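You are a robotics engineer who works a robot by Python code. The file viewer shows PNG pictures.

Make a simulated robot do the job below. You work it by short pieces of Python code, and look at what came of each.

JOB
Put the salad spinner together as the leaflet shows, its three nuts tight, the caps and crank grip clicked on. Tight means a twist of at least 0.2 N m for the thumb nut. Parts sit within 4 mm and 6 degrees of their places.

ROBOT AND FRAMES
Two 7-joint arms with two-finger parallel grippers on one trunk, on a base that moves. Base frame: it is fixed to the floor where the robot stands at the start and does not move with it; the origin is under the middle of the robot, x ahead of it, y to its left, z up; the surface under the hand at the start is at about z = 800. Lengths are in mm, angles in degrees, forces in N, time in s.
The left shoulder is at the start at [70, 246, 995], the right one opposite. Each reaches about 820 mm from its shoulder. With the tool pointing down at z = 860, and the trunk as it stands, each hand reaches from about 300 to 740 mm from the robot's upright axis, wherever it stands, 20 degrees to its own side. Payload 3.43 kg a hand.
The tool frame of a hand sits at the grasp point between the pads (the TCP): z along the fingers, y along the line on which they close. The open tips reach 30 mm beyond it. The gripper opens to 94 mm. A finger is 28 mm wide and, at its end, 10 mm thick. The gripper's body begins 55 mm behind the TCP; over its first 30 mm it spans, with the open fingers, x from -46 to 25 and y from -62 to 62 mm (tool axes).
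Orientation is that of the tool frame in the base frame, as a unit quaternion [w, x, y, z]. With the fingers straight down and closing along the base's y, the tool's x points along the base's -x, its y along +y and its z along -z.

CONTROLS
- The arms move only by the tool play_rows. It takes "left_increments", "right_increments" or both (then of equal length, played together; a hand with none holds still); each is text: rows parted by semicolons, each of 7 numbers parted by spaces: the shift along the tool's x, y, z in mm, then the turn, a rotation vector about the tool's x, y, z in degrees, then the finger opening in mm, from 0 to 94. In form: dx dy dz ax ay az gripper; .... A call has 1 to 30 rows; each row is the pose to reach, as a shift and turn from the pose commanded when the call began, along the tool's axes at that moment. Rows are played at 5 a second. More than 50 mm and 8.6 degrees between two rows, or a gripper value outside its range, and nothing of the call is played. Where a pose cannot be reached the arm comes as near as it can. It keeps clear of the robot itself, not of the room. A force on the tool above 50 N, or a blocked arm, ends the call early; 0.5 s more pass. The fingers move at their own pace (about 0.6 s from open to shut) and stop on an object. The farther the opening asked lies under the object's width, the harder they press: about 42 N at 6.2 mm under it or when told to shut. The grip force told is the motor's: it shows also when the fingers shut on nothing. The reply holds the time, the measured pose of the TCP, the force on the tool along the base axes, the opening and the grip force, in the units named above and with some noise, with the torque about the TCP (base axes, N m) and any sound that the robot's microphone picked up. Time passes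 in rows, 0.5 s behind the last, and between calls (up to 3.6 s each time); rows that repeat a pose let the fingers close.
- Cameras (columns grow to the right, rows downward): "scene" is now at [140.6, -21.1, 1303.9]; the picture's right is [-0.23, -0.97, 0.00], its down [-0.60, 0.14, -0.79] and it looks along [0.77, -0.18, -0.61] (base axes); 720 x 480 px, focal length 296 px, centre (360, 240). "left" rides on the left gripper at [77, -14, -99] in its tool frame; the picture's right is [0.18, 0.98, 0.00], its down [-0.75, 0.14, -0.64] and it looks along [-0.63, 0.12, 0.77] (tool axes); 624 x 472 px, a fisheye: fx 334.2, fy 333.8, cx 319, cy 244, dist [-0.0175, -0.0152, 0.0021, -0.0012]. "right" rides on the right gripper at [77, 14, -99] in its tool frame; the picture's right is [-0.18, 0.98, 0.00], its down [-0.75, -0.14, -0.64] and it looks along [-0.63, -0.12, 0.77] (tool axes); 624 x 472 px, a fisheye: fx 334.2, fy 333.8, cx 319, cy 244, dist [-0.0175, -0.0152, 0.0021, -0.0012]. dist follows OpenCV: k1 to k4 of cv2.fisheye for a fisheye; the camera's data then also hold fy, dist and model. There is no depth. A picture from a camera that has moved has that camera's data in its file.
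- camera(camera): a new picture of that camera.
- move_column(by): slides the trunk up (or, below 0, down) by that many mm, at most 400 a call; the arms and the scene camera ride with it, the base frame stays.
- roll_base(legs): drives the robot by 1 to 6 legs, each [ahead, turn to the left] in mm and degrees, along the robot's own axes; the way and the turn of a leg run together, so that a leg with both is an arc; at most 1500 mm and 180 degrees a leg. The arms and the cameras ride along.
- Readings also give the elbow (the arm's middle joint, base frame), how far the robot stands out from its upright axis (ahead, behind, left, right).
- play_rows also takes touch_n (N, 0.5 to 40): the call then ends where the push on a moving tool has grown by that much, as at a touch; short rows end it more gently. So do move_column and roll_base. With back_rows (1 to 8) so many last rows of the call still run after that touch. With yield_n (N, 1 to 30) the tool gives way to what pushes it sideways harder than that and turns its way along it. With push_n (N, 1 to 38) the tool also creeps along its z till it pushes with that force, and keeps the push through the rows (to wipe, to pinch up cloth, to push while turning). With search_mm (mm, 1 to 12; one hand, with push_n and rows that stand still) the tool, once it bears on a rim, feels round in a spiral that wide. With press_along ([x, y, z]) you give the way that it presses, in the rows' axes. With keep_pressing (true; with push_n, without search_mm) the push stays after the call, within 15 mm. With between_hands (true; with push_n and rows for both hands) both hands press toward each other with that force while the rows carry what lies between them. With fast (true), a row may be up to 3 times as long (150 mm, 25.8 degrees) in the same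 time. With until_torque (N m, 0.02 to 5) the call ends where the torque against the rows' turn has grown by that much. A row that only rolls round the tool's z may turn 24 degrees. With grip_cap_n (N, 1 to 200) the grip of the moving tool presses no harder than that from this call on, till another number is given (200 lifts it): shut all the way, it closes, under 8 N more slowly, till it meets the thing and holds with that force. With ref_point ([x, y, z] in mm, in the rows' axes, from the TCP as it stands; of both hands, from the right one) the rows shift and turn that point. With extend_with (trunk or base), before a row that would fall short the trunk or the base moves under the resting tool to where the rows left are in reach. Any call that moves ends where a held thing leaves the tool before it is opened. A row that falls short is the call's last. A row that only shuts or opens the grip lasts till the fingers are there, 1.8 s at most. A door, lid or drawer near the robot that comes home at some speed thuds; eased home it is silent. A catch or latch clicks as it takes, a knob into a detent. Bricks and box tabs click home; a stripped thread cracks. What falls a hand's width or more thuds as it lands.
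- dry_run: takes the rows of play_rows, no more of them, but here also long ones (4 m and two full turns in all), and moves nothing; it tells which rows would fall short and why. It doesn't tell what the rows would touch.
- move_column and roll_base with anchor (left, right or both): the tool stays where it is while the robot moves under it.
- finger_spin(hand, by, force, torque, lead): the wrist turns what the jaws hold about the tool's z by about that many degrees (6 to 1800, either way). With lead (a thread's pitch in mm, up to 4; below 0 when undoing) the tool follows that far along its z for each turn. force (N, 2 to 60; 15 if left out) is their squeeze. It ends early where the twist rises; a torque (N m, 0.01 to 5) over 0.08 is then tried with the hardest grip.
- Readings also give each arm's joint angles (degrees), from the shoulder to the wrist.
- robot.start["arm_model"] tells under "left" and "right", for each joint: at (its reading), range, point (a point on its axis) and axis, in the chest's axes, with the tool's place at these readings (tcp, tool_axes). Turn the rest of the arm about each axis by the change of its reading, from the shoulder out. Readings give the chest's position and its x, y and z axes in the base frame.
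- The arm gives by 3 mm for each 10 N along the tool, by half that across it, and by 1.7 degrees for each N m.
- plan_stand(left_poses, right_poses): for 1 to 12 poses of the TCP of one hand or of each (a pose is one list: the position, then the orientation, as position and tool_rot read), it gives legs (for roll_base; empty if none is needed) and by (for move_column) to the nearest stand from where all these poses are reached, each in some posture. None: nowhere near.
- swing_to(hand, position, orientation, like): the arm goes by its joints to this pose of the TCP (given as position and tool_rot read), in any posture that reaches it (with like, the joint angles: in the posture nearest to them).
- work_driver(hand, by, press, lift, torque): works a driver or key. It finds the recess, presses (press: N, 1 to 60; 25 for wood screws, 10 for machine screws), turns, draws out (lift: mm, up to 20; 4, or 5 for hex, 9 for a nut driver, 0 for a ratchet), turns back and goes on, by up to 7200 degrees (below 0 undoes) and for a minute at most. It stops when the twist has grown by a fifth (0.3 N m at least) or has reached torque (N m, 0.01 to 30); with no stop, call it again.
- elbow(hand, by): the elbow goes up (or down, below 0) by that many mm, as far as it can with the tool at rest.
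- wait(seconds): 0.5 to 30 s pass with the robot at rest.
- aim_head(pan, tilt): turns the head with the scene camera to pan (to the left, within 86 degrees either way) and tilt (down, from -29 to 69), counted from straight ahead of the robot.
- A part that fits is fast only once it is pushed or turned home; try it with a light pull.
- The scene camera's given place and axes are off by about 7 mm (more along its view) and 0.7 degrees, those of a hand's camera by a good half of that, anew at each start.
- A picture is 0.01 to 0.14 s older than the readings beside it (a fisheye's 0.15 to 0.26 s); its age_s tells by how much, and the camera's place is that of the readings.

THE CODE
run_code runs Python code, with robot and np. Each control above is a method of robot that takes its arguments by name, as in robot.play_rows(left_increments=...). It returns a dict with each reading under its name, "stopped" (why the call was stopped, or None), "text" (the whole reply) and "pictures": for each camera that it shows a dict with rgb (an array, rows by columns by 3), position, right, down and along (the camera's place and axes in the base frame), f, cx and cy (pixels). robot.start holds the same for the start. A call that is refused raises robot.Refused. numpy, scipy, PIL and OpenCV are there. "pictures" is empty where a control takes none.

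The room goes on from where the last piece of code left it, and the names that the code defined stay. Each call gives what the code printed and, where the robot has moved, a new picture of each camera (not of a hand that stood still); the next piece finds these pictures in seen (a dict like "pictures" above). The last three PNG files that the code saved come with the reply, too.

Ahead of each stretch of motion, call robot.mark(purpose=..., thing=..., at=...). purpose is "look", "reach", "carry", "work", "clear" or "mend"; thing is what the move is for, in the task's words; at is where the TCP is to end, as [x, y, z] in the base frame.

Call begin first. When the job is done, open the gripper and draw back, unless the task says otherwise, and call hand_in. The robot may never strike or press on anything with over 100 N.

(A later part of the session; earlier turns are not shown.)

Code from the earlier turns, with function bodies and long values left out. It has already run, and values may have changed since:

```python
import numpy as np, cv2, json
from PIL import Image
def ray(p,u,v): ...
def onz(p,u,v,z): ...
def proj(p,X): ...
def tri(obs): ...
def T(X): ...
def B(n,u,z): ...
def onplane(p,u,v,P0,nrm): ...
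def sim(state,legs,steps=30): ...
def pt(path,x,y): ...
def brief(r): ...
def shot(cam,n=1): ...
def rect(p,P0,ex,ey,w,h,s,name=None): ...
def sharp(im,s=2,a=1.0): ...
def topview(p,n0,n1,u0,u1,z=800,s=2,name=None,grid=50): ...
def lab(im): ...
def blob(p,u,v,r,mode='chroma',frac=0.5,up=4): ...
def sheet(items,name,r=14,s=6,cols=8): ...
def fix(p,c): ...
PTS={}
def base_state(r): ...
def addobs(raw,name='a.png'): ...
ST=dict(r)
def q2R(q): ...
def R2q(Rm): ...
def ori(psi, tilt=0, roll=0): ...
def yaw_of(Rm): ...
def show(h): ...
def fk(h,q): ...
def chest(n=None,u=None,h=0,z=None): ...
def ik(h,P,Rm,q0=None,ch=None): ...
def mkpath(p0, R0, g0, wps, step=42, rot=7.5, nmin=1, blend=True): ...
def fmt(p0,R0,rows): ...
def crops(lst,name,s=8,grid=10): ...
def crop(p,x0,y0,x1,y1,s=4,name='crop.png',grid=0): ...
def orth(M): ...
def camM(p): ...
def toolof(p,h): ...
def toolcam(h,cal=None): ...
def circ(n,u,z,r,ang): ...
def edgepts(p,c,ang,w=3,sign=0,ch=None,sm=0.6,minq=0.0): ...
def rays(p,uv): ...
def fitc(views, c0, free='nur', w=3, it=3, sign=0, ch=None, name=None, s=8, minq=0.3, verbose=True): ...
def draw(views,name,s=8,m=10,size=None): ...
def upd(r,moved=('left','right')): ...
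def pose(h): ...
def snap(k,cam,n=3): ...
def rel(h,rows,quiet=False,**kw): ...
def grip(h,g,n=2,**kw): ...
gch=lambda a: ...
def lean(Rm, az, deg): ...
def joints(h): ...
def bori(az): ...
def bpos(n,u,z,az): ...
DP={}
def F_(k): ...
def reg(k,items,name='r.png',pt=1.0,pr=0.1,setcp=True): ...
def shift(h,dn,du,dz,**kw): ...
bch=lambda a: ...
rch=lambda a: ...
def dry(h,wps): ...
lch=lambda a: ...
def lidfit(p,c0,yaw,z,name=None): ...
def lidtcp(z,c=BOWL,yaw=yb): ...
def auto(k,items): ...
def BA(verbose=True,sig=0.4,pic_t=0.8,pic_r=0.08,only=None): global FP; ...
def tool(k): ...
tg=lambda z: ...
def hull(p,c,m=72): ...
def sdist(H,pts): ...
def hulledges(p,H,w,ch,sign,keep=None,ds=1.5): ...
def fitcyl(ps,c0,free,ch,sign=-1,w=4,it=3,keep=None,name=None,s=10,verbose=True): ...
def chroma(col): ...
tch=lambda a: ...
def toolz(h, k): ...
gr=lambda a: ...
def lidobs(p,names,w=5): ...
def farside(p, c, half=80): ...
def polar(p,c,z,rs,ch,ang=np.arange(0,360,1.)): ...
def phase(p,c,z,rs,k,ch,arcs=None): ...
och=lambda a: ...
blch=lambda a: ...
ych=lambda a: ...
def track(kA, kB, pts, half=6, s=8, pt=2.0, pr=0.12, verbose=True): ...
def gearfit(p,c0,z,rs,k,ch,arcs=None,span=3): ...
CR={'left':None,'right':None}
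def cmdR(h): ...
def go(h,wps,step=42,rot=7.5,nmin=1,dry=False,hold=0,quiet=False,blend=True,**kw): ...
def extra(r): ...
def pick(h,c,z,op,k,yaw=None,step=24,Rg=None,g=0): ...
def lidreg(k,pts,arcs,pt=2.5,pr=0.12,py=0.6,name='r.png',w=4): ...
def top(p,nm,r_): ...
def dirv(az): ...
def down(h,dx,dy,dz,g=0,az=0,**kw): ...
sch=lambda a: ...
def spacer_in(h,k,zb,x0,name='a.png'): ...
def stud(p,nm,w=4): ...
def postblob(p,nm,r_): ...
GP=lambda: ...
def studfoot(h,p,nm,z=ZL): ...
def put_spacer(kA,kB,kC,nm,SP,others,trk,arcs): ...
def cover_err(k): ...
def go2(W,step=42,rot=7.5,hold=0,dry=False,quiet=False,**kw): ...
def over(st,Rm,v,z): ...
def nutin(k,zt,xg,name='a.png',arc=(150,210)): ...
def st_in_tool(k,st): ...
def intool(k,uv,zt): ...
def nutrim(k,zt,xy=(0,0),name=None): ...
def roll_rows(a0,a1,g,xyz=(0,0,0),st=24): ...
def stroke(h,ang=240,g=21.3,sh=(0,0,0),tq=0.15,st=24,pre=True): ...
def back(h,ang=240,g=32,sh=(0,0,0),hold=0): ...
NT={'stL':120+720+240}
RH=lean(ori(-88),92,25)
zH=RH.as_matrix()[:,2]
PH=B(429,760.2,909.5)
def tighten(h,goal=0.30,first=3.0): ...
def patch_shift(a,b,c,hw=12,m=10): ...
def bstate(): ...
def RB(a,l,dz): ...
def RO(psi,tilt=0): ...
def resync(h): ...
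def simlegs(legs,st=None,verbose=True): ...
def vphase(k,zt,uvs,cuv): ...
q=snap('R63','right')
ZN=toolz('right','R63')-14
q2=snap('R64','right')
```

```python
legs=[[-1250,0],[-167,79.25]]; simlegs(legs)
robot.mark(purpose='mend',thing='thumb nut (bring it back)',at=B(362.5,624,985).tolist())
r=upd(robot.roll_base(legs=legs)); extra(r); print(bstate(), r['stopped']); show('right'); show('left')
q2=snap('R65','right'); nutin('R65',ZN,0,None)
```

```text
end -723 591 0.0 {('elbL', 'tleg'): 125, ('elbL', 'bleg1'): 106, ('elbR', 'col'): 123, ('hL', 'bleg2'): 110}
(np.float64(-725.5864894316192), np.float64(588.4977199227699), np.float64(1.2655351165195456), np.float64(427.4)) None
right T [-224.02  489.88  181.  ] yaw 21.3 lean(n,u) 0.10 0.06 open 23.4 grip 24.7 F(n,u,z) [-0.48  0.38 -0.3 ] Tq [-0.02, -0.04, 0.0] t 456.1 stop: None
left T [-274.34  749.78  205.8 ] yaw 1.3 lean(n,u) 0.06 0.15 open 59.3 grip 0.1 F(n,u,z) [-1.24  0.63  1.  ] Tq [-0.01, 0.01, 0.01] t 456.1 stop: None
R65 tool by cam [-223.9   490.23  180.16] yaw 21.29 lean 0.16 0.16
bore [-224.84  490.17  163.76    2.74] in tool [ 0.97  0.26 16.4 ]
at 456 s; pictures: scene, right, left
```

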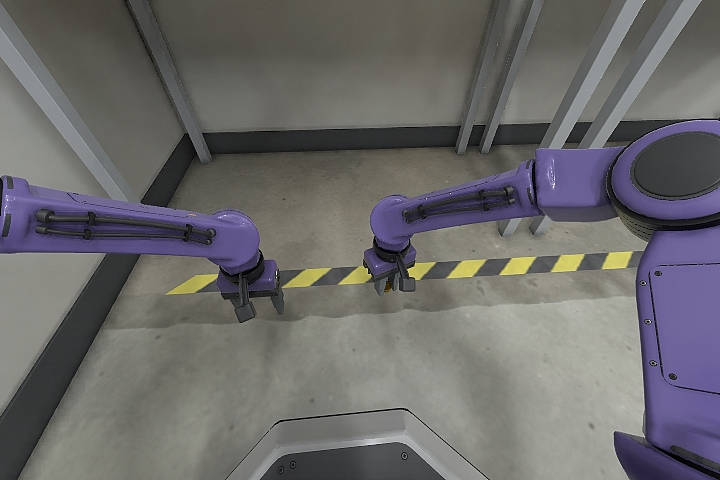

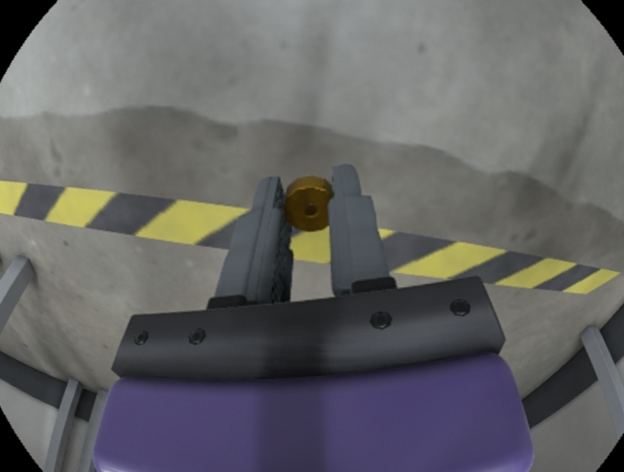

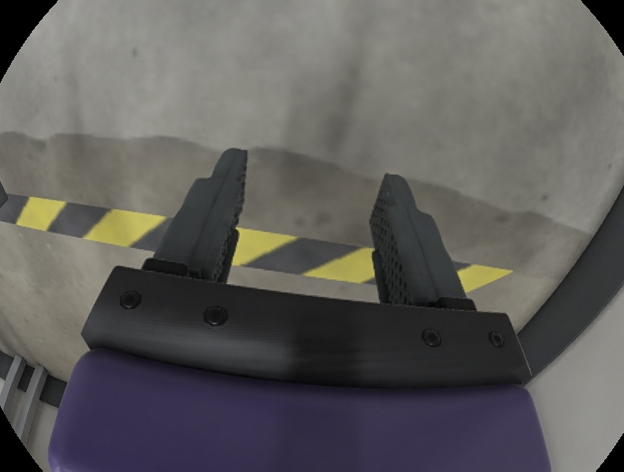

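```python
r=upd(robot.move_column(by=364)); r=upd(robot.move_column(by=364)); extra(r); print(bstate())
resync('left'); resync('right')
W={'left':[(RB(410,270,-40),RO(-70),54)],'right':[(RB(480,-235,-170),RO(110),19.5)]}
go2(W,dry=True); go2(W,hold=1); joints('left'); joints('right')
s=snap('S23','scene',3); q2=snap('R66','right'); nutin('R66',ZN,0,None)
pr_=proj(s,[PTS['cap'],PTS['lfTR'],PTS['lfR'],PTS['cFR'],PTS['green']]); print(pr_)
im=crop(s,0,0,720,480,2,None,50)
for a in pr_: cv2.circle(im,(int(a[0]*2+1),int(a[1]*2+1)),3,(255,0,0),-1)
Image.fromarray(im).save('a.png')
```

```text
(np.float64(-725.0614031371051), np.float64(587.6234863250893), np.float64(1.2736186433419916), np.float64(1154.7))
13 every row is in reach
left T [-321.09  863.41 1115.9 ] yaw -68.6 lean(n,u) -0.05 -0.22 open 54.3 grip 0.1 F(n,u,z) [ 0.48 -0.24 -0.1 ] Tq [-0.0, -0.03, 0.0] t 469.3 stop: None
right T [-239.67  363.69  986.5 ] yaw 111.4 lean(n,u) 0.00 0.00 open 23.4 grip 24.4 F(n,u,z) [-0.48  0.24 -0.2 ] Tq [-0.0, -0.01, 0.0] t 469.3 stop: None
left q [155.8, 60.0, 42.5, 118.3, -24.5, -108.2, 9.8] elbow [-582. 1077. 1295.] wrist [-321.  865. 1306.] stands [537.0, 272.0, 566.0, 535.0] chest [-725.5  588.  1156.5]
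right q [126.9, 50.6, 49.6, 109.1, -45.7, -87.7, -36.8] elbow [-474.  137. 1260.] wrist [-239.  363. 1177.] stands [537.0, 272.0, 566.0, 535.0] chest [-725.5  588.  1156.5]
R66 tool by cam [-239.93  365.34  985.75] yaw 111.46 lean 0.02 0.04
bore [-239.54  364.28  969.35    3.13] in tool [ 1.14  0.03 16.4 ]
[[506.54 219.81]
 [362.83 127.84]
 [363.97 229.91]
 [527.27 231.14]
 [385.25 156.84]]
at 469 s; pictures: scene, right, left, a.png
```

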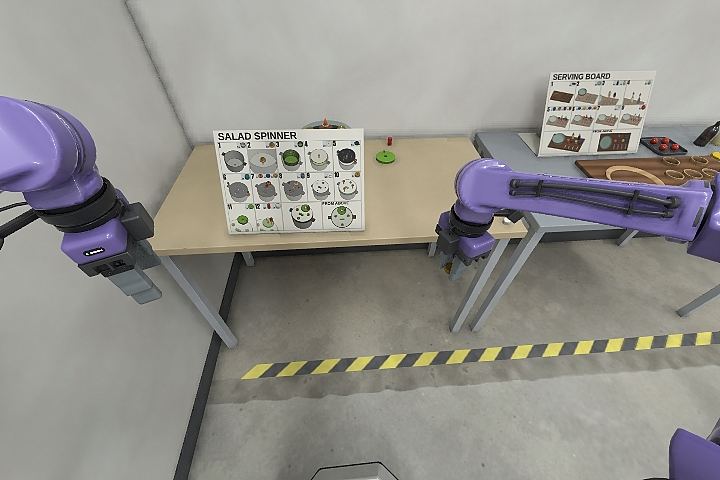

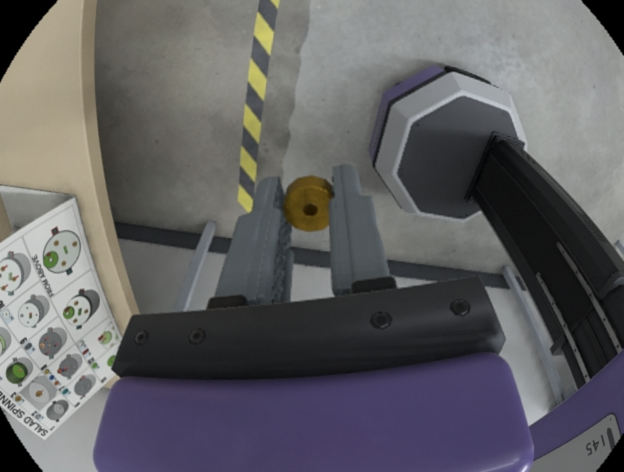

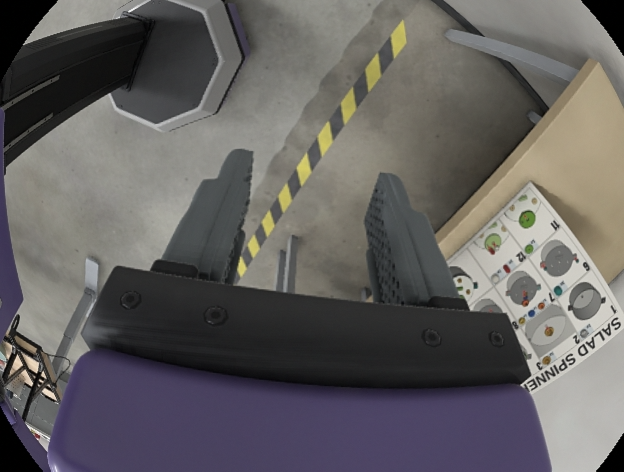

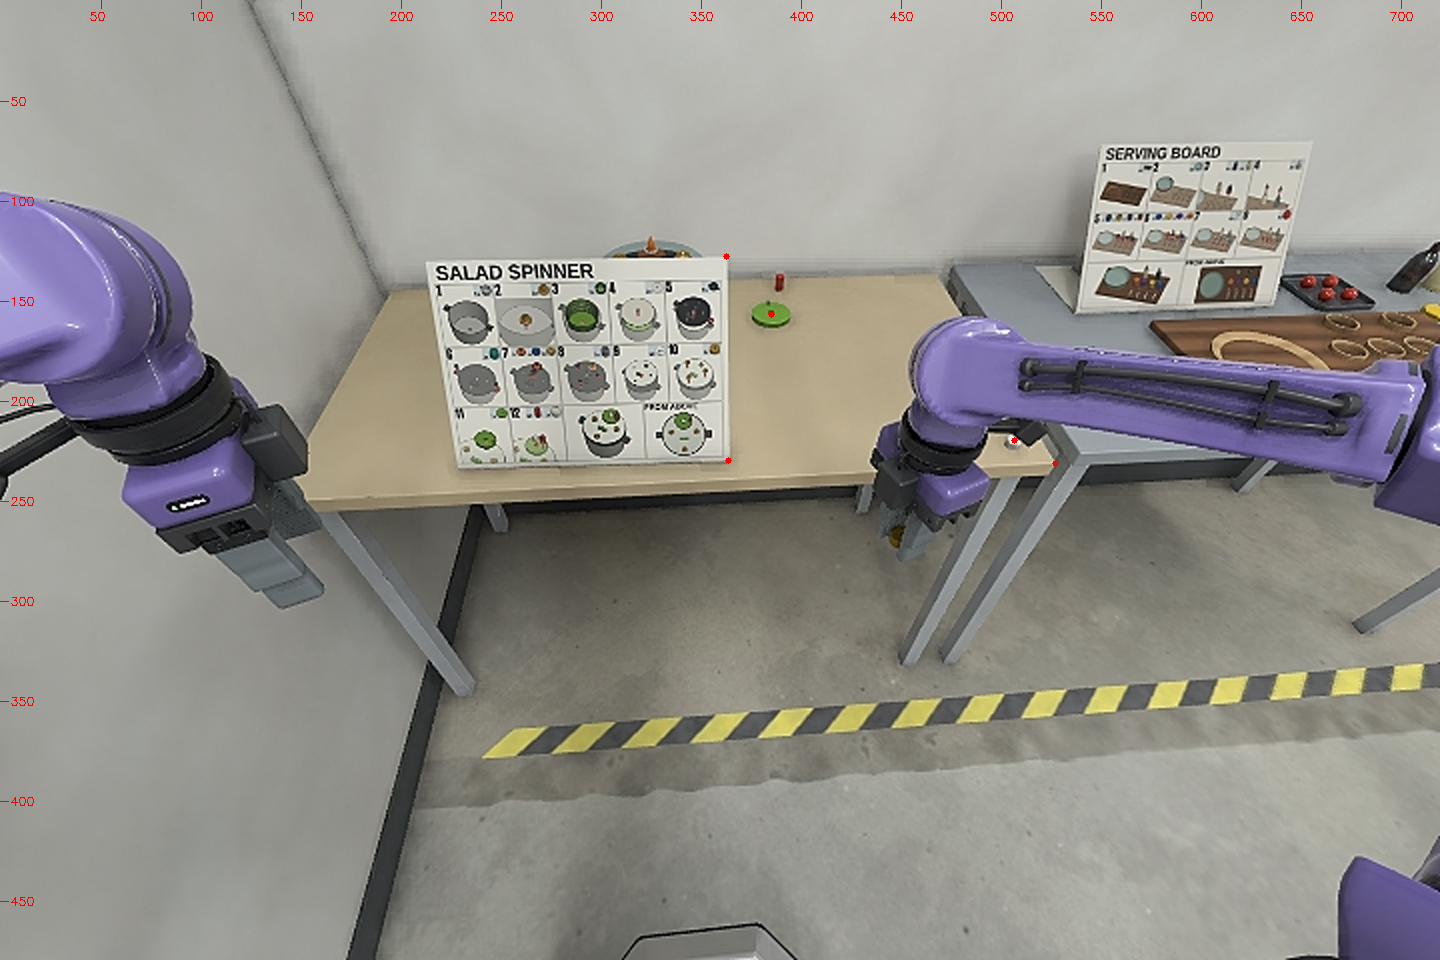

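```python
r=upd(robot.roll_base(legs=[[200,-1.3],[470,0]])); extra(r); print(bstate(), r['stopped'])
resync('left'); resync('right'); show('left'); show('right')
Ry=ori(210); vR=np.array([1.05,0.0,16.4])
W={'left':[(B(410,815,1045),lean(ori(-82),92,14),56),(PH-45*zH,RH,56)],'right':[(B(400,500,990),ori(165),19.5),(over('stN',Ry,vR,978),Ry,19.5)]}
go2(W,dry=True,step=30)
```

```text
(np.float64(-59.499392947990174), np.float64(589.1533860030177), np.float64(-0.23191697987759968), np.float64(1155.3)) None
left T [ 351.68  857.03 1116.2 ] yaw -70.0 lean(n,u) 0.03 -0.36 open 54.3 grip 0.0 F(n,u,z) [-0.21  0.08 -0.1 ] Tq [0.0, -0.05, -0.03] t 473.4 stop: None
right T [419.76 353.83 986.9 ] yaw 109.7 lean(n,u) 0.14 0.08 open 23.4 grip 25.1 F(n,u,z) [-0.69  0.32 -0.1 ] Tq [-0.04, -0.01, -0.02] t 473.4 stop: None
15 every row is in reach
at 473 s; pictures: scene, right, left
```

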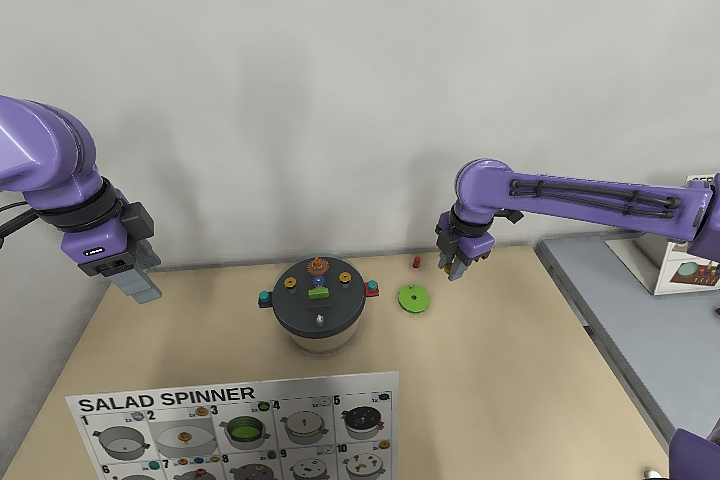

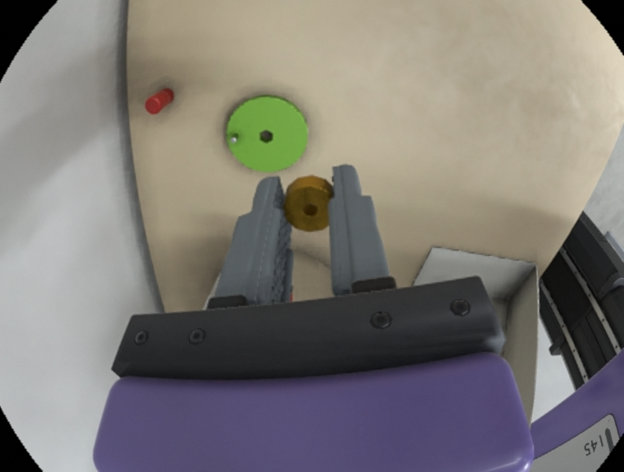

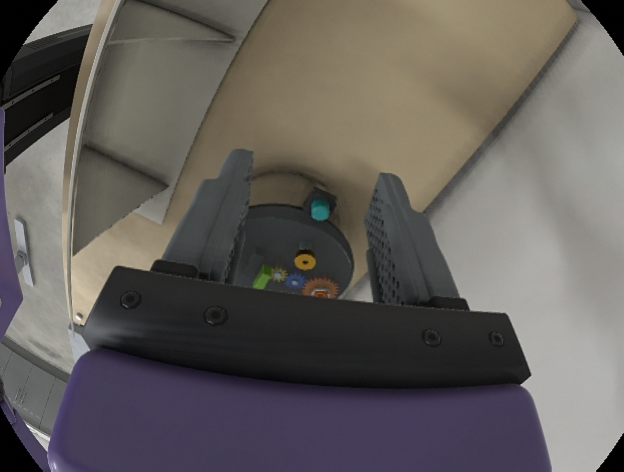

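```python
robot.mark(purpose='carry',thing='thumb nut',at=over('stN',Ry,vR,949).tolist())
go2(W,step=30,hold=3)
p=snap('L70','left'); q=snap('R67','right'); crop(p,230,100,390,230,7,'a.png',10); crop(q,0,0,624,472,2,'c.png',50)
pr_=proj(q,[PTS['stN'],PTS['post1'],PTS['nutL'],PTS['nutR'],PTS['hex']]); print(pr_)
crops([(q,max(0,int(a[0])-16),max(0,int(a[1])-16),32,32) for a in pr_ if a[1]>-5],'b.png',s=9)
```

```text
left T [430.21 781.12 950.3 ] yaw -88.1 lean(n,u) 0.88 -24.57 open 55.3 grip 0.0 F(n,u,z) [ 0.4  -0.44 -0.2 ] Tq [0.03, -0.0, -0.01] t 477.1 stop: None
right T [363.84 622.56 976.8 ] yaw -149.9 lean(n,u) -0.27 0.37 open 23.4 grip 24.4 F(n,u,z) [-0.26 -0.91  0.1 ] Tq [-0.03, 0.04, 0.01] t 477.1 stop: None
L70 tool by cam [430.93 779.66 949.76] yaw -87.98 lean 0.83 -24.75
R67 tool by cam [364.65 623.62 976.98] yaw -149.89 lean -0.24 0.30
[[310.42 176.01]
 [371.06   0.59]
 [240.72  -5.98]
 [475.85  75.09]
 [353.58  44.28]]
at 477 s; pictures: scene, right, left, a.png, c.png, b.png
```

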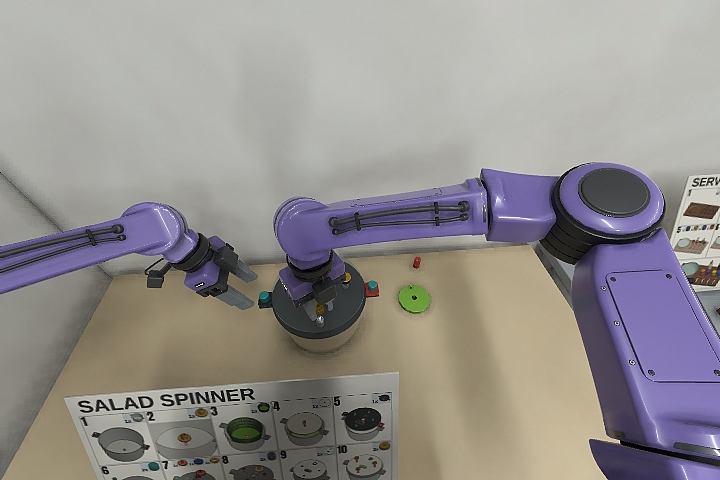

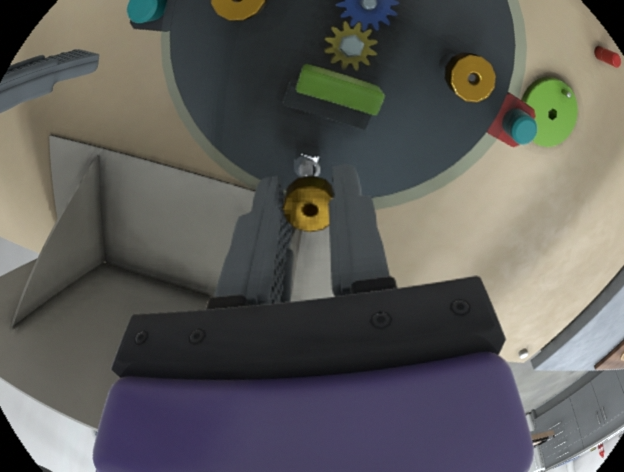

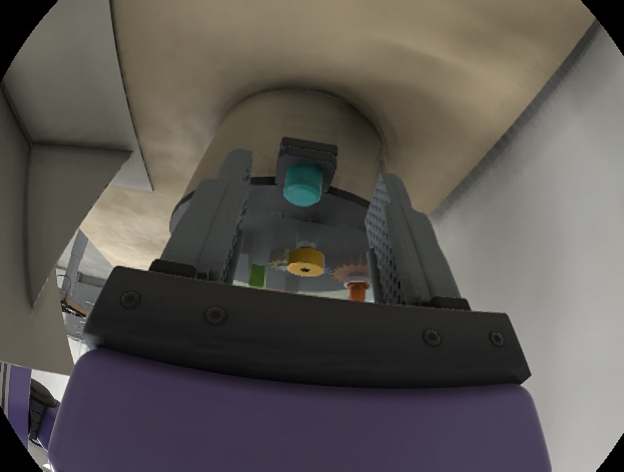

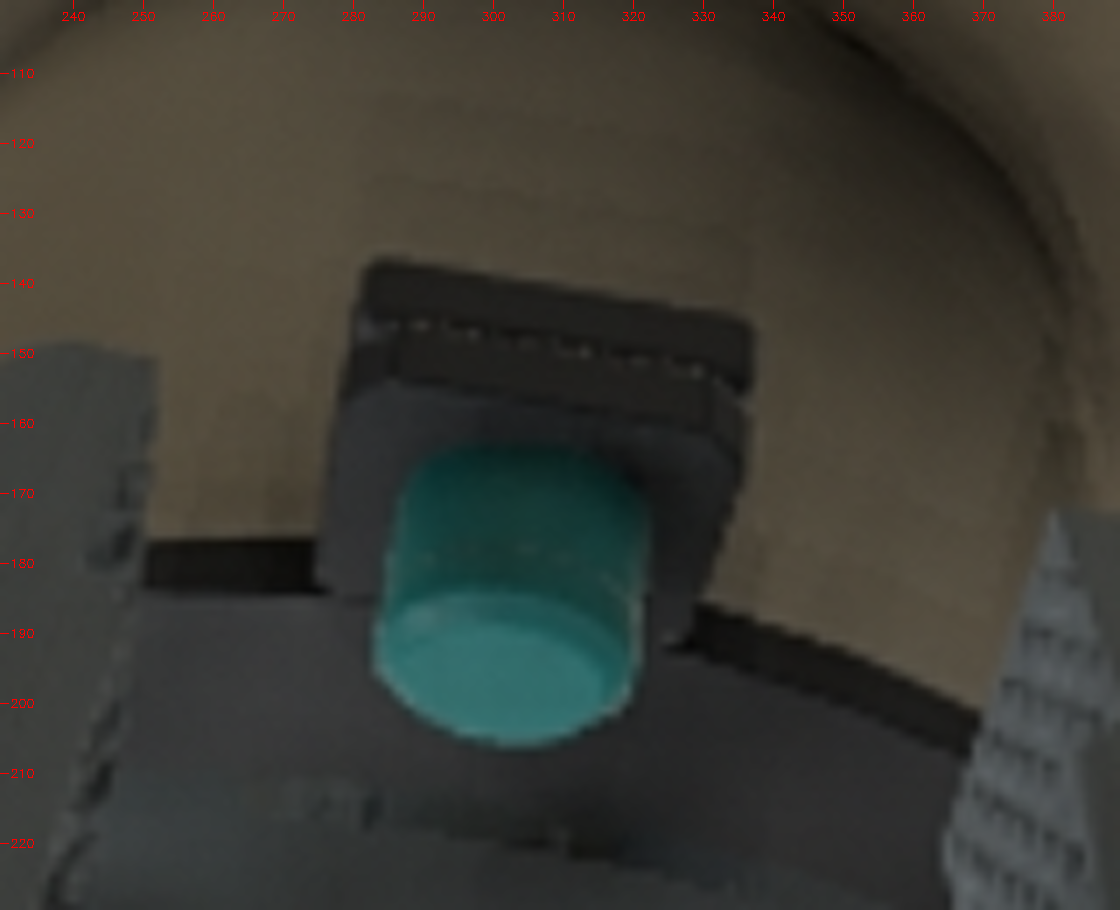

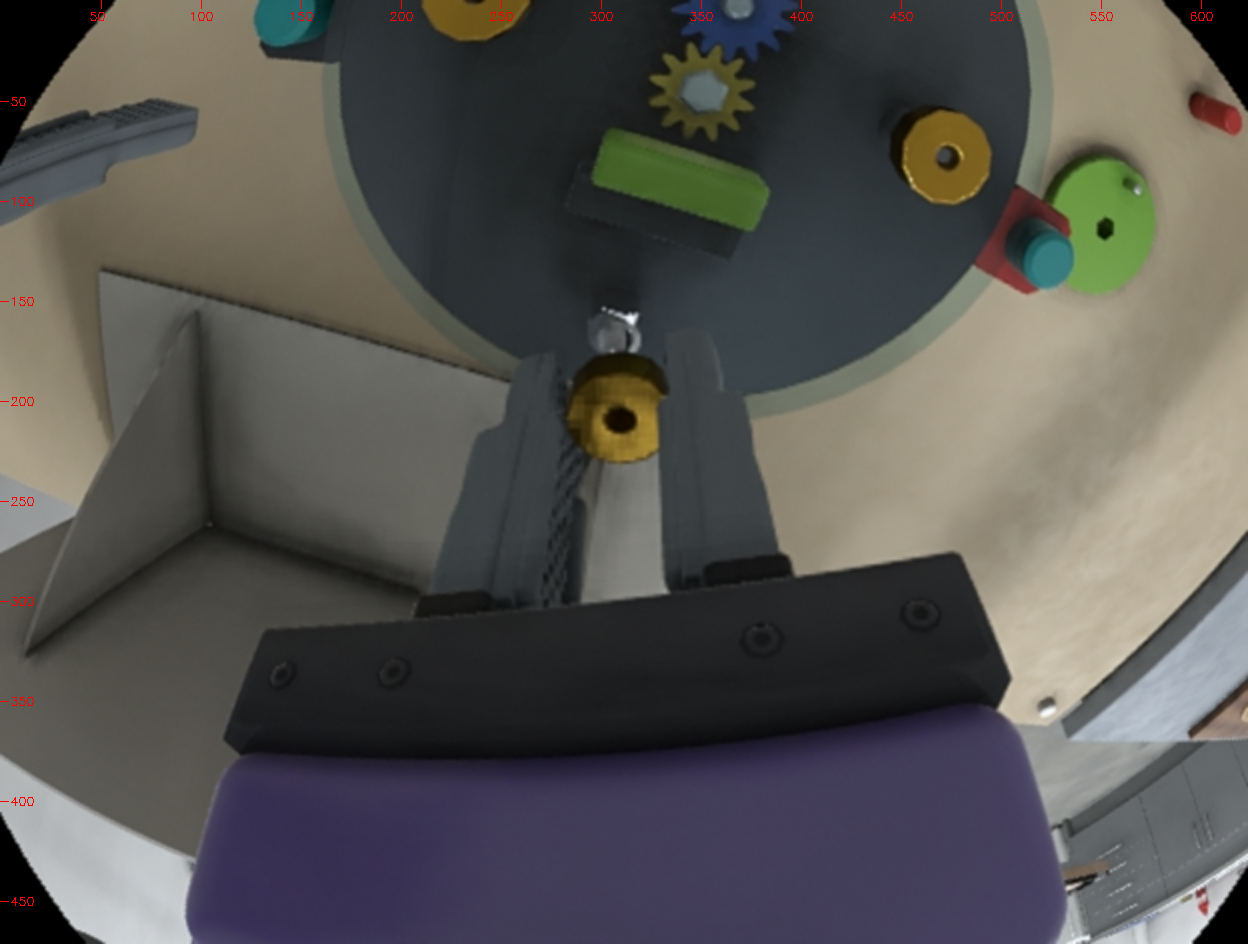

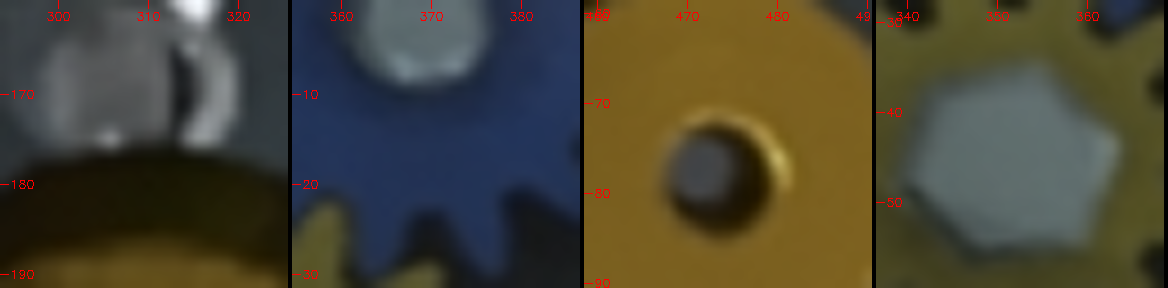

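```python
pts=np.array([T(onz(p,*uv,893)) for uv in [(286.3,153.8),(331,161),(279,157),(336,164.5),(275,183),(329,189)]]); print(pts.round(1))
nc=pts[:4,0].mean(); ue=pts[:2,1].mean(); print(nc,ue)
robot.mark(purpose='reach',thing='left tab (to steady the spinner)',at=B(nc,ue+6.5,910).tolist())
go('left',[(B(nc,ue+6.5,909.8),RH,46)],step=22,hold=1); grip('left',0,1)
q=snap('R68','right'); pr_=proj(q,[PTS['stN'],PTS['post1'],PTS['nutR'],PTS['hex']]); print(pr_)
crops([(q,max(0,int(a[0])-18),max(0,int(a[1])-20),36,36) for a in pr_],'b.png',s=10)
```

```text
[[418.1 751.8 893. ]
 [442.2 752.7 893. ]
 [414.6 748.2 893. ]
 [445.5 750.6 893. ]
 [414.9 723.4 893. ]
 [447.2 726.9 893. ]]
430.06719193494274 752.2599693976642
left T [429.68 759.27 910.3 ] yaw -88.1 lean(n,u) 0.69 -24.73 open 45.7 grip 0.0 F(n,u,z) [-0.32 -0.83  0.2 ] Tq [-0.0, -0.01, -0.01] t 478.8 stop: None
left T [429.05 759.37 910.3 ] yaw -88.2 lean(n,u) 0.62 -24.85 open 31.9 grip 42.0 F(n,u,z) [-2.07 -0.4   0.  ] Tq [-0.02, -0.03, -0.1] t 479.6 stop: None
R68 tool by cam [364.43 623.47 977.07] yaw -149.96 lean -0.22 0.28
[[310.24 175.53]
 [370.6    0.06]
 [475.53  74.32]
 [353.21  43.74]]
at 480 s; pictures: scene, left, b.png
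```

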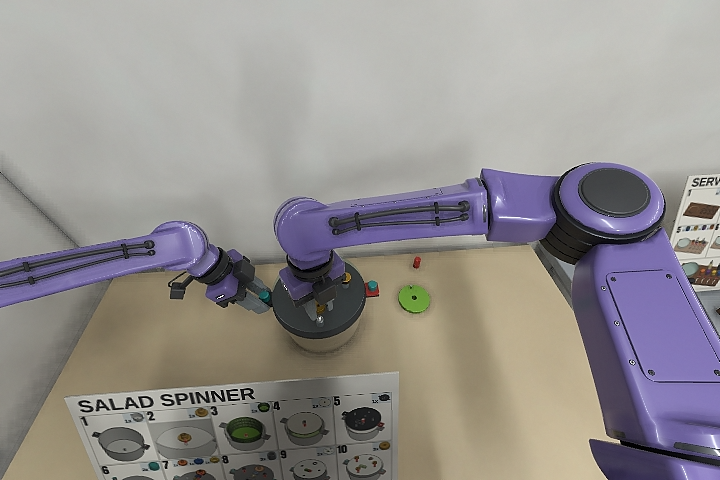

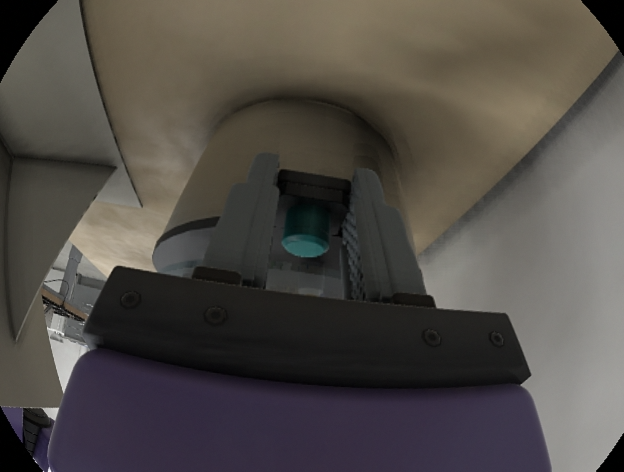

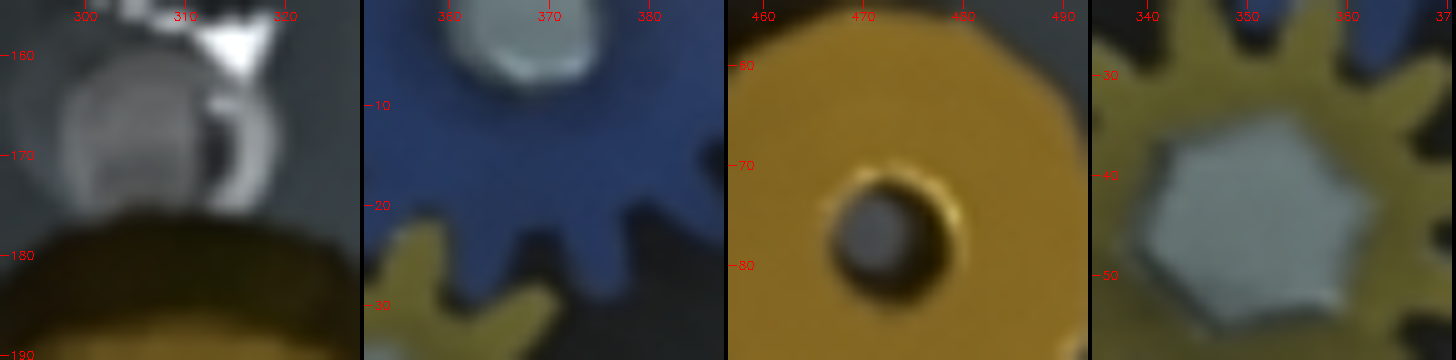

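```python
q=lidreg('R68',[('post1',(368.7,2.3)),('nutR',(473.0,77.6)),('hex',(351.0,44.6))],[(100,160),(205,255),(285,300)],pt=3,py=1.0,w=6)
print('stN px',proj(q,PTS['stN']),proj(q,PTS['stN']-[0,0,11]))
v=nutin('R68',ZN,1.0,None); w=st_in_tool('R68','stN'); e=w-v; print('err',e.round(2))
robot.mark(purpose='carry',thing='thumb nut',at=over('stN',Ry,vR,949).tolist())
down('right',e[0],e[1],w[2]-30.4-4,g=19.5)
q=snap('R69','right'); DP['R69']=DP['R68'].copy()
TPN=[(B(448.5,569.3,927),14),(B(434.6,626.5,905),12),(B(416,642,930),8),(B(416,610,930),8),(B(438,511,909),10),(B(429.5,742,909),8)]
q=track('R68','R69',TPN); w=st_in_tool('R69','stN'); print('err',(w-v).round(2))
```

```text
lidreg R68 pt res px [0.0, -0.7, -0.4, -0.1, -0.6, 0.5] edge mad 0.10 38 tool [365.54 621.51 976.38] shift [ 1.12 -1.96 -0.69] dyaw 1.14
stN px [305.12 176.7 ] [305.81 167.38]
bore [366.4  621.9  959.98   3.6 ] in tool [ 0.95  0.11 16.4 ]
stud in tool [-1.22 -3.69 52.05]
err [-2.17 -3.79 35.65]
right T [358.72 625.07 961.  ] yaw -149.9 lean(n,u) -0.20 0.28 open 23.4 grip 24.7 F(n,u,z) [-0.8  -0.46 -0.4 ] Tq [0.01, -0.01, 0.03] t 480.8 stop: None
R69 tool by cam [360.33 625.54 959.56] yaw -149.85 lean -0.11 0.17
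track R68 R69 5 pts, max res px 0.35 tool [361.9  624.07 960.28]
stud in tool [ 0.53  0.41 35.96]
err [-0.43  0.3  19.56]
at 481 s; pictures: scene, right, r.png
```

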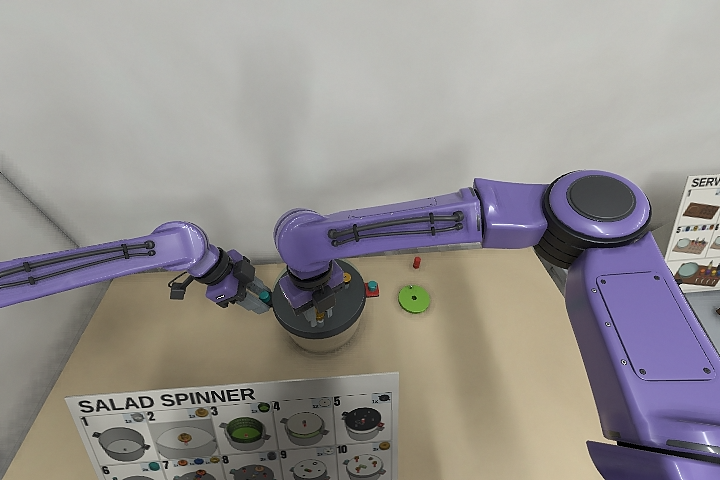

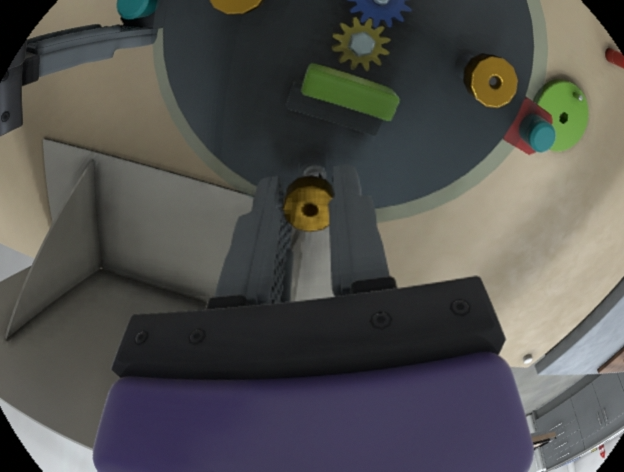

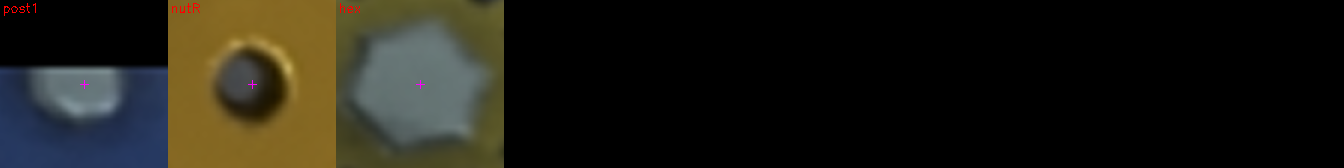

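```python
rel('right',[[-0.4,0.4,z,0,0,0,19.5] for z in (2,4,5.5,7,8.5,10,11.5,13,14.5)],touch_n=3)
q=snap('R70','right'); DP['R70']=DP['R69'].copy(); q=track('R68','R70',TPN); w=st_in_tool('R70','stN'); v2=nutin('R70',ZN,1,None); print('err',(w-v2).round(2))
```

```text
right T [359.77 624.81 949.  ] yaw -149.9 lean(n,u) -0.14 0.18 open 23.4 grip 25.3 F(n,u,z) [ 0.42 -0.02  1.4 ] Tq [-0.03, -0.08, -0.05] t 482.9 stop: stopped in row 8 (right hand): the force on the tool changed by as much as was asked; the commanded pose now lies on the row's line, as far along as the tool got
R70 tool by cam [361.24 626.   949.68] yaw -149.93 lean -0.11 0.12
track R68 R70 5 pts, max res px 0.72 tool [362.1  623.57 949.29]
stud in tool [ 0.63 -0.15 24.96]
bore [363.02 624.15 932.89   3.69] in tool [ 1.11 -0.02 16.4 ]
err [-0.48 -0.13  8.57]
at 483 s; pictures: scene, right
```

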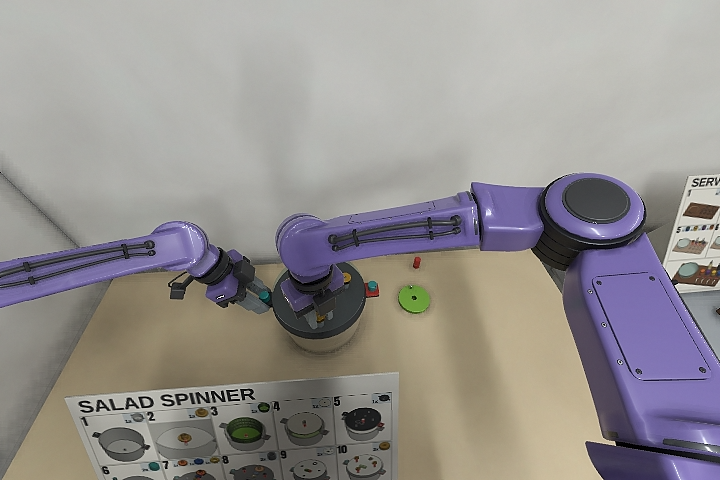

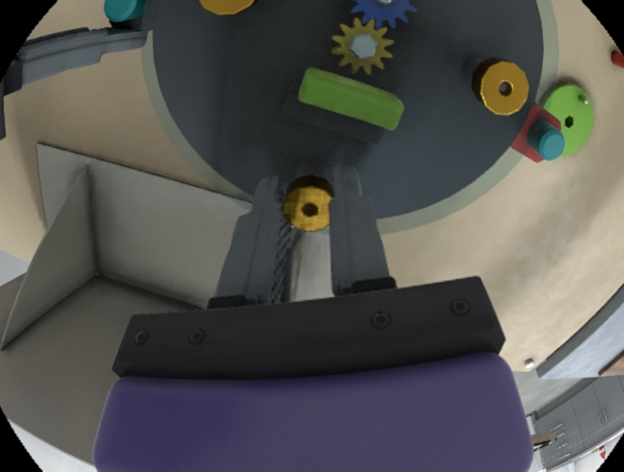

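```python
resync('right'); X=pose('right')[0]
d=dry('right',[(X,ori(y)) for y in (120,30,0,90,180,240,120,0)])
if 'every row' in d['text']:
    robot.mark(purpose='work',thing='thumb nut',at=B(362.5,624,947).tolist())
    r=rel('right',roll_rows(0,210,19.5),ref_point=[0.9,0,22],push_n=4,until_torque=0.2); CR['right']=ori(yaw_of(q2R(ST['right_tool_rot']))); joints('right')
    NT['stN']=210
    if not r['stopped']:
      for i in range(5):
        back('right',240,sh=(0.9,0,-0.2) if i==0 else (0,0,0.35)); r,a=stroke('right',240); NT['stN']+=a
        F=np.array(ST['right_ft_force'])
        if r['stopped'] or np.linalg.norm(F)>10: break
    print(NT); show('left'); q=snap('R71','right'); crop(q,265,150,365,250,8,'b.png',10);
```

```text
right hand would fall short: row 2, 3, 4, 8 (row 2: joint 6, 7 at its end (1 is at the shoulder); short by 2.0 mm and 68.0 degrees; another posture of the arm reaches the last pose; with extend_with the robot looks for a place from which the rows are in reach)
at 483 s; pictures: scene
```

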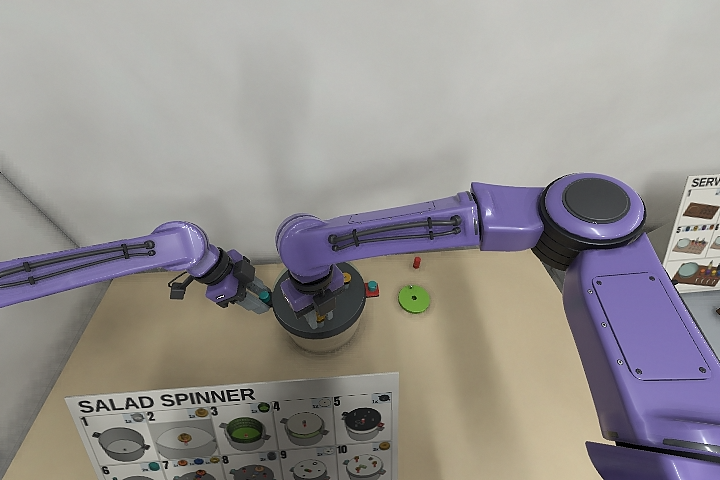

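```python
rows=roll_rows(0,210,19.5)+roll_rows(210,-30,32)+roll_rows(-30,210,21)
print(robot.dry_run(right_increments='; '.join(' '.join('%.2f'%x for x in r_) for r_ in rows))['text']); joints('right')
```

```text
every row is in reach
right q [104.0, 13.2, 74.0, 99.9, -51.8, -89.7, -100.6] elbow [ 292.  304. 1220.] wrist [ 360.  624. 1139.] stands [544.0, 272.0, 540.0, 345.0] chest [ -58.4  590.5 1155.9]
at 483 s; pictures: scene
```

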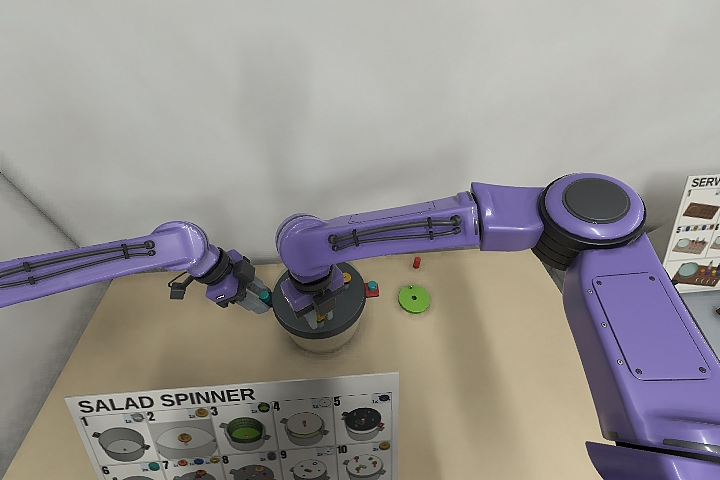

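```python
robot.mark(purpose='work',thing='thumb nut',at=B(362.5,624,947).tolist())
r=rel('right',roll_rows(0,210,19.5),ref_point=[0.9,0,22],push_n=4,until_torque=0.2); CR['right']=ori(yaw_of(q2R(ST['right_tool_rot']))); joints('right')
NT['stN']=210
if not r['stopped']:
  for i in range(5):
    back('right',240,sh=(0.9,0,-0.2) if i==0 else (0,0,0.35)); r,a=stroke('right',240); NT['stN']+=a
    F=np.array(ST['right_ft_force'])
    if r['stopped'] or np.linalg.norm(F)>10: break
print(NT); show('left'); q=snap('R71','right'); crop(q,265,150,365,250,8,'b.png',10);
```

```text
right T [362.63 624.04 948.8 ] yaw -0.3 lean(n,u) 0.28 0.23 open 23.4 grip 25.5 F(n,u,z) [3.19 1.69 4.1 ] Tq [-0.04, -0.01, 0.0] t 485.3 stop: None
right q [143.3, -15.4, 37.1, 99.8, -3.0, -50.2, 63.6] elbow [ 193.  438. 1362.] wrist [ 361.  624. 1138.] stands [545.0, 272.0, 540.0, 313.0] chest [ -58.3  590.7 1156.3]
right T [360.76 624.9  946.8 ] yaw -120.0 lean(n,u) -0.05 -0.25 open 32.7 grip 0.0 F(n,u,z) [0.93 0.31 0.5 ] Tq [-0.01, -0.02, 0.0] t 489.0 stop: None
right T [360.94 625.74 947.2 ] yaw -0.0 lean(n,u) 0.11 0.04 open 23.6 grip 16.0 F(n,u,z) [ 0.55 -0.31  0.7 ] Tq [0.02, -0.01, 0.0] t 492.5 stop: None
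   turned 240
right T [360.81 625.89 949.  ] yaw -119.8 lean(n,u) -0.07 -0.09 open 31.9 grip 0.1 F(n,u,z) [ 0.28 -0.01  0.9 ] Tq [0.02, -0.01, 0.03] t 495.8 stop: None
right T [361.95 626.12 948.1 ] yaw 0.2 lean(n,u) -0.11 -0.04 open 23.6 grip 16.4 F(n,u,z) [ 0.33 -0.51 -0.6 ] Tq [0.01, 0.02, 0.05] t 498.8 stop: None
   turned 240
right T [358.66 625.29 948.3 ] yaw -120.0 lean(n,u) -0.09 0.07 open 31.5 grip 0.1 F(n,u,z) [-0.01 -0.14 -0.1 ] Tq [0.01, 0.01, 0.0] t 502.1 stop: None
right T [360.35 625.21 947.7 ] yaw 0.1 lean(n,u) -0.34 0.24 open 23.5 grip 16.5 F(n,u,z) [ 0.13 -0.15  0.2 ] Tq [-0.03, -0.04, 0.01] t 505.1 stop: None
   turned 240
right T [359.78 626.58 948.1 ] yaw -119.9 lean(n,u) 0.00 0.00 open 31.7 grip 0.1 F(n,u,z) [ 0.55 -0.31 -0.8 ] Tq [0.02, -0.01, -0.01] t 508.4 stop: None
right T [360.21 625.21 946.5 ] yaw 0.2 lean(n,u) -0.12 0.32 open 23.7 grip 16.3 F(n,u,z) [-0.51 -0.33 -0.2 ] Tq [0.05, 0.0, 0.03] t 511.6 stop: None
   turned 240
right T [360.23 625.64 946.9 ] yaw -119.8 lean(n,u) 0.00 0.00 open 32.0 grip 0.1 F(n,u,z) [ 0.96 -0.75  0.4 ] Tq [-0.01, 0.03, 0.03] t 514.9 stop: None
right T [360.33 626.27 947.6 ] yaw 0.4 lean(n,u) -0.19 0.17 open 23.5 grip 16.7 F(n,u,z) [-0.11 -0.77 -0.4 ] Tq [0.01, -0.0, 0.01] t 517.9 stop: None
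   turned 240
{'stL': np.float64(1505.2955041532603), 'stR': np.float64(1470.6321734671833), 'stN': np.float64(1409.791818148466)}
left T [429.5  758.57 910.4 ] yaw -88.5 lean(n,u) 0.51 -24.70 open 31.9 grip 41.9 F(n,u,z) [-2.15 -0.47 -0.2 ] Tq [0.0, -0.15, 0.02] t 517.9 stop: None
R71 tool by cam [361.51 625.24 946.71] yaw 0.35 lean -0.18 0.17
at 518 s; pictures: scene, right, b.png
```

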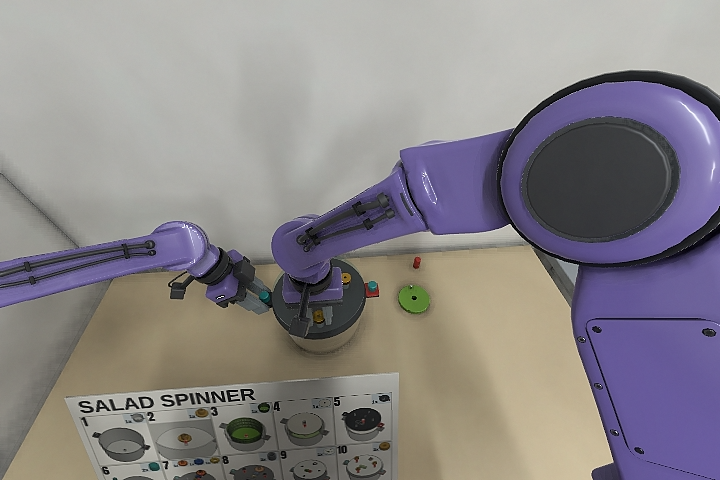

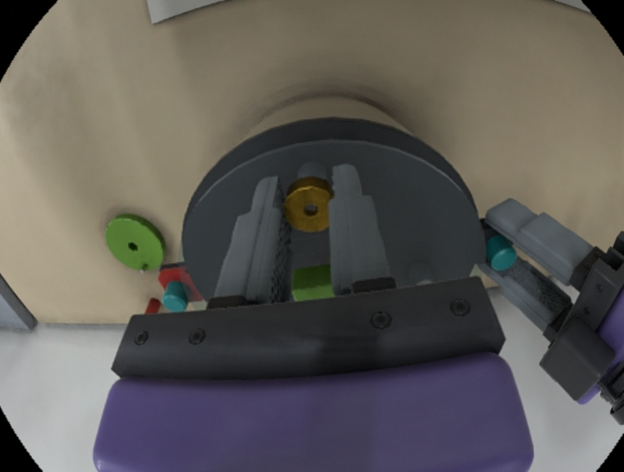

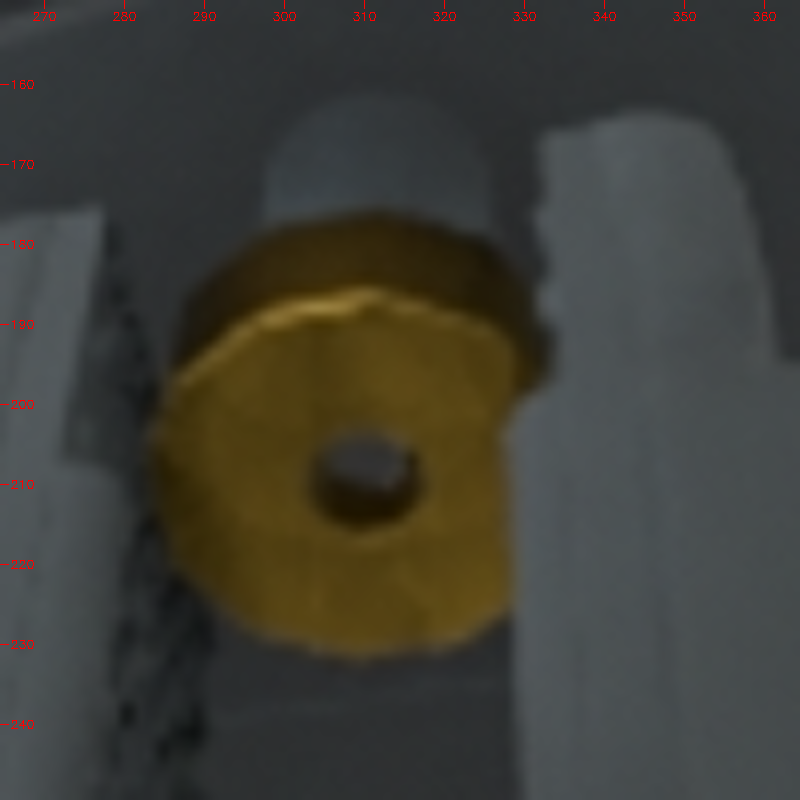

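```python
back('right',150); r,a=stroke('right',150,g=0,tq=0.2,st=8); NT['stN']+=a; print(NT)
if r['stopped']: tighten('right',goal=0.31,first=4)
show('left'); q=snap('R72','right'); crop(q,265,150,365,250,8,'b.png',10);
```

```text
right T [360.42 625.13 949.  ] yaw 150.0 lean(n,u) -0.26 0.32 open 31.6 grip 0.1 F(n,u,z) [-0.12  0.43 -0.2 ] Tq [0.01, -0.04, 0.02] t 520.9 stop: None
right T [360.29 625.28 946.5 ] yaw 109.3 lean(n,u) 0.17 0.19 open 23.1 grip 41.9 F(n,u,z) [-0.3   1.22  0.8 ] Tq [0.1, 0.01, -0.21] t 523.7 stop: stopped in row 7 (right hand): the torque grew by the amount asked; the commanded pose is now the measured one
   turned 41
{'stL': np.float64(1505.2955041532603), 'stR': np.float64(1470.6321734671833), 'stN': np.float64(1450.5190941446645)}
right T [360.22 625.35 946.5 ] yaw 106.2 lean(n,u) 0.14 0.08 open 23.1 grip 42.2 F(n,u,z) [-0.28 -1.47 -0.6 ] Tq [-0.03, -0.09, 0.28] t 524.4 stop: None
right T [360.29 625.42 946.5 ] yaw 105.0 lean(n,u) 0.17 0.19 open 23.1 grip 41.9 F(n,u,z) [-0.73 -0.53  0.3 ] Tq [0.01, -0.0, 0.26] t 525.2 stop: None
right T [360.29 625.42 946.5 ] yaw 103.8 lean(n,u) 0.18 0.19 open 23.1 grip 42.0 F(n,u,z) [0.  0.  1.5] Tq [0.03, -0.08, 0.32] t 525.9 stop: None
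left T [429.29 758.51 910.3 ] yaw -88.5 lean(n,u) 0.57 -24.85 open 31.9 grip 41.4 F(n,u,z) [ 1.48 -0.14 -1.  ] Tq [-0.03, 0.52, -0.27] t 525.9 stop: None
R72 tool by cam [360.7  626.31 946.31] yaw 103.94 lean 0.16 0.17
at 526 s; pictures: scene, right, b.png
```

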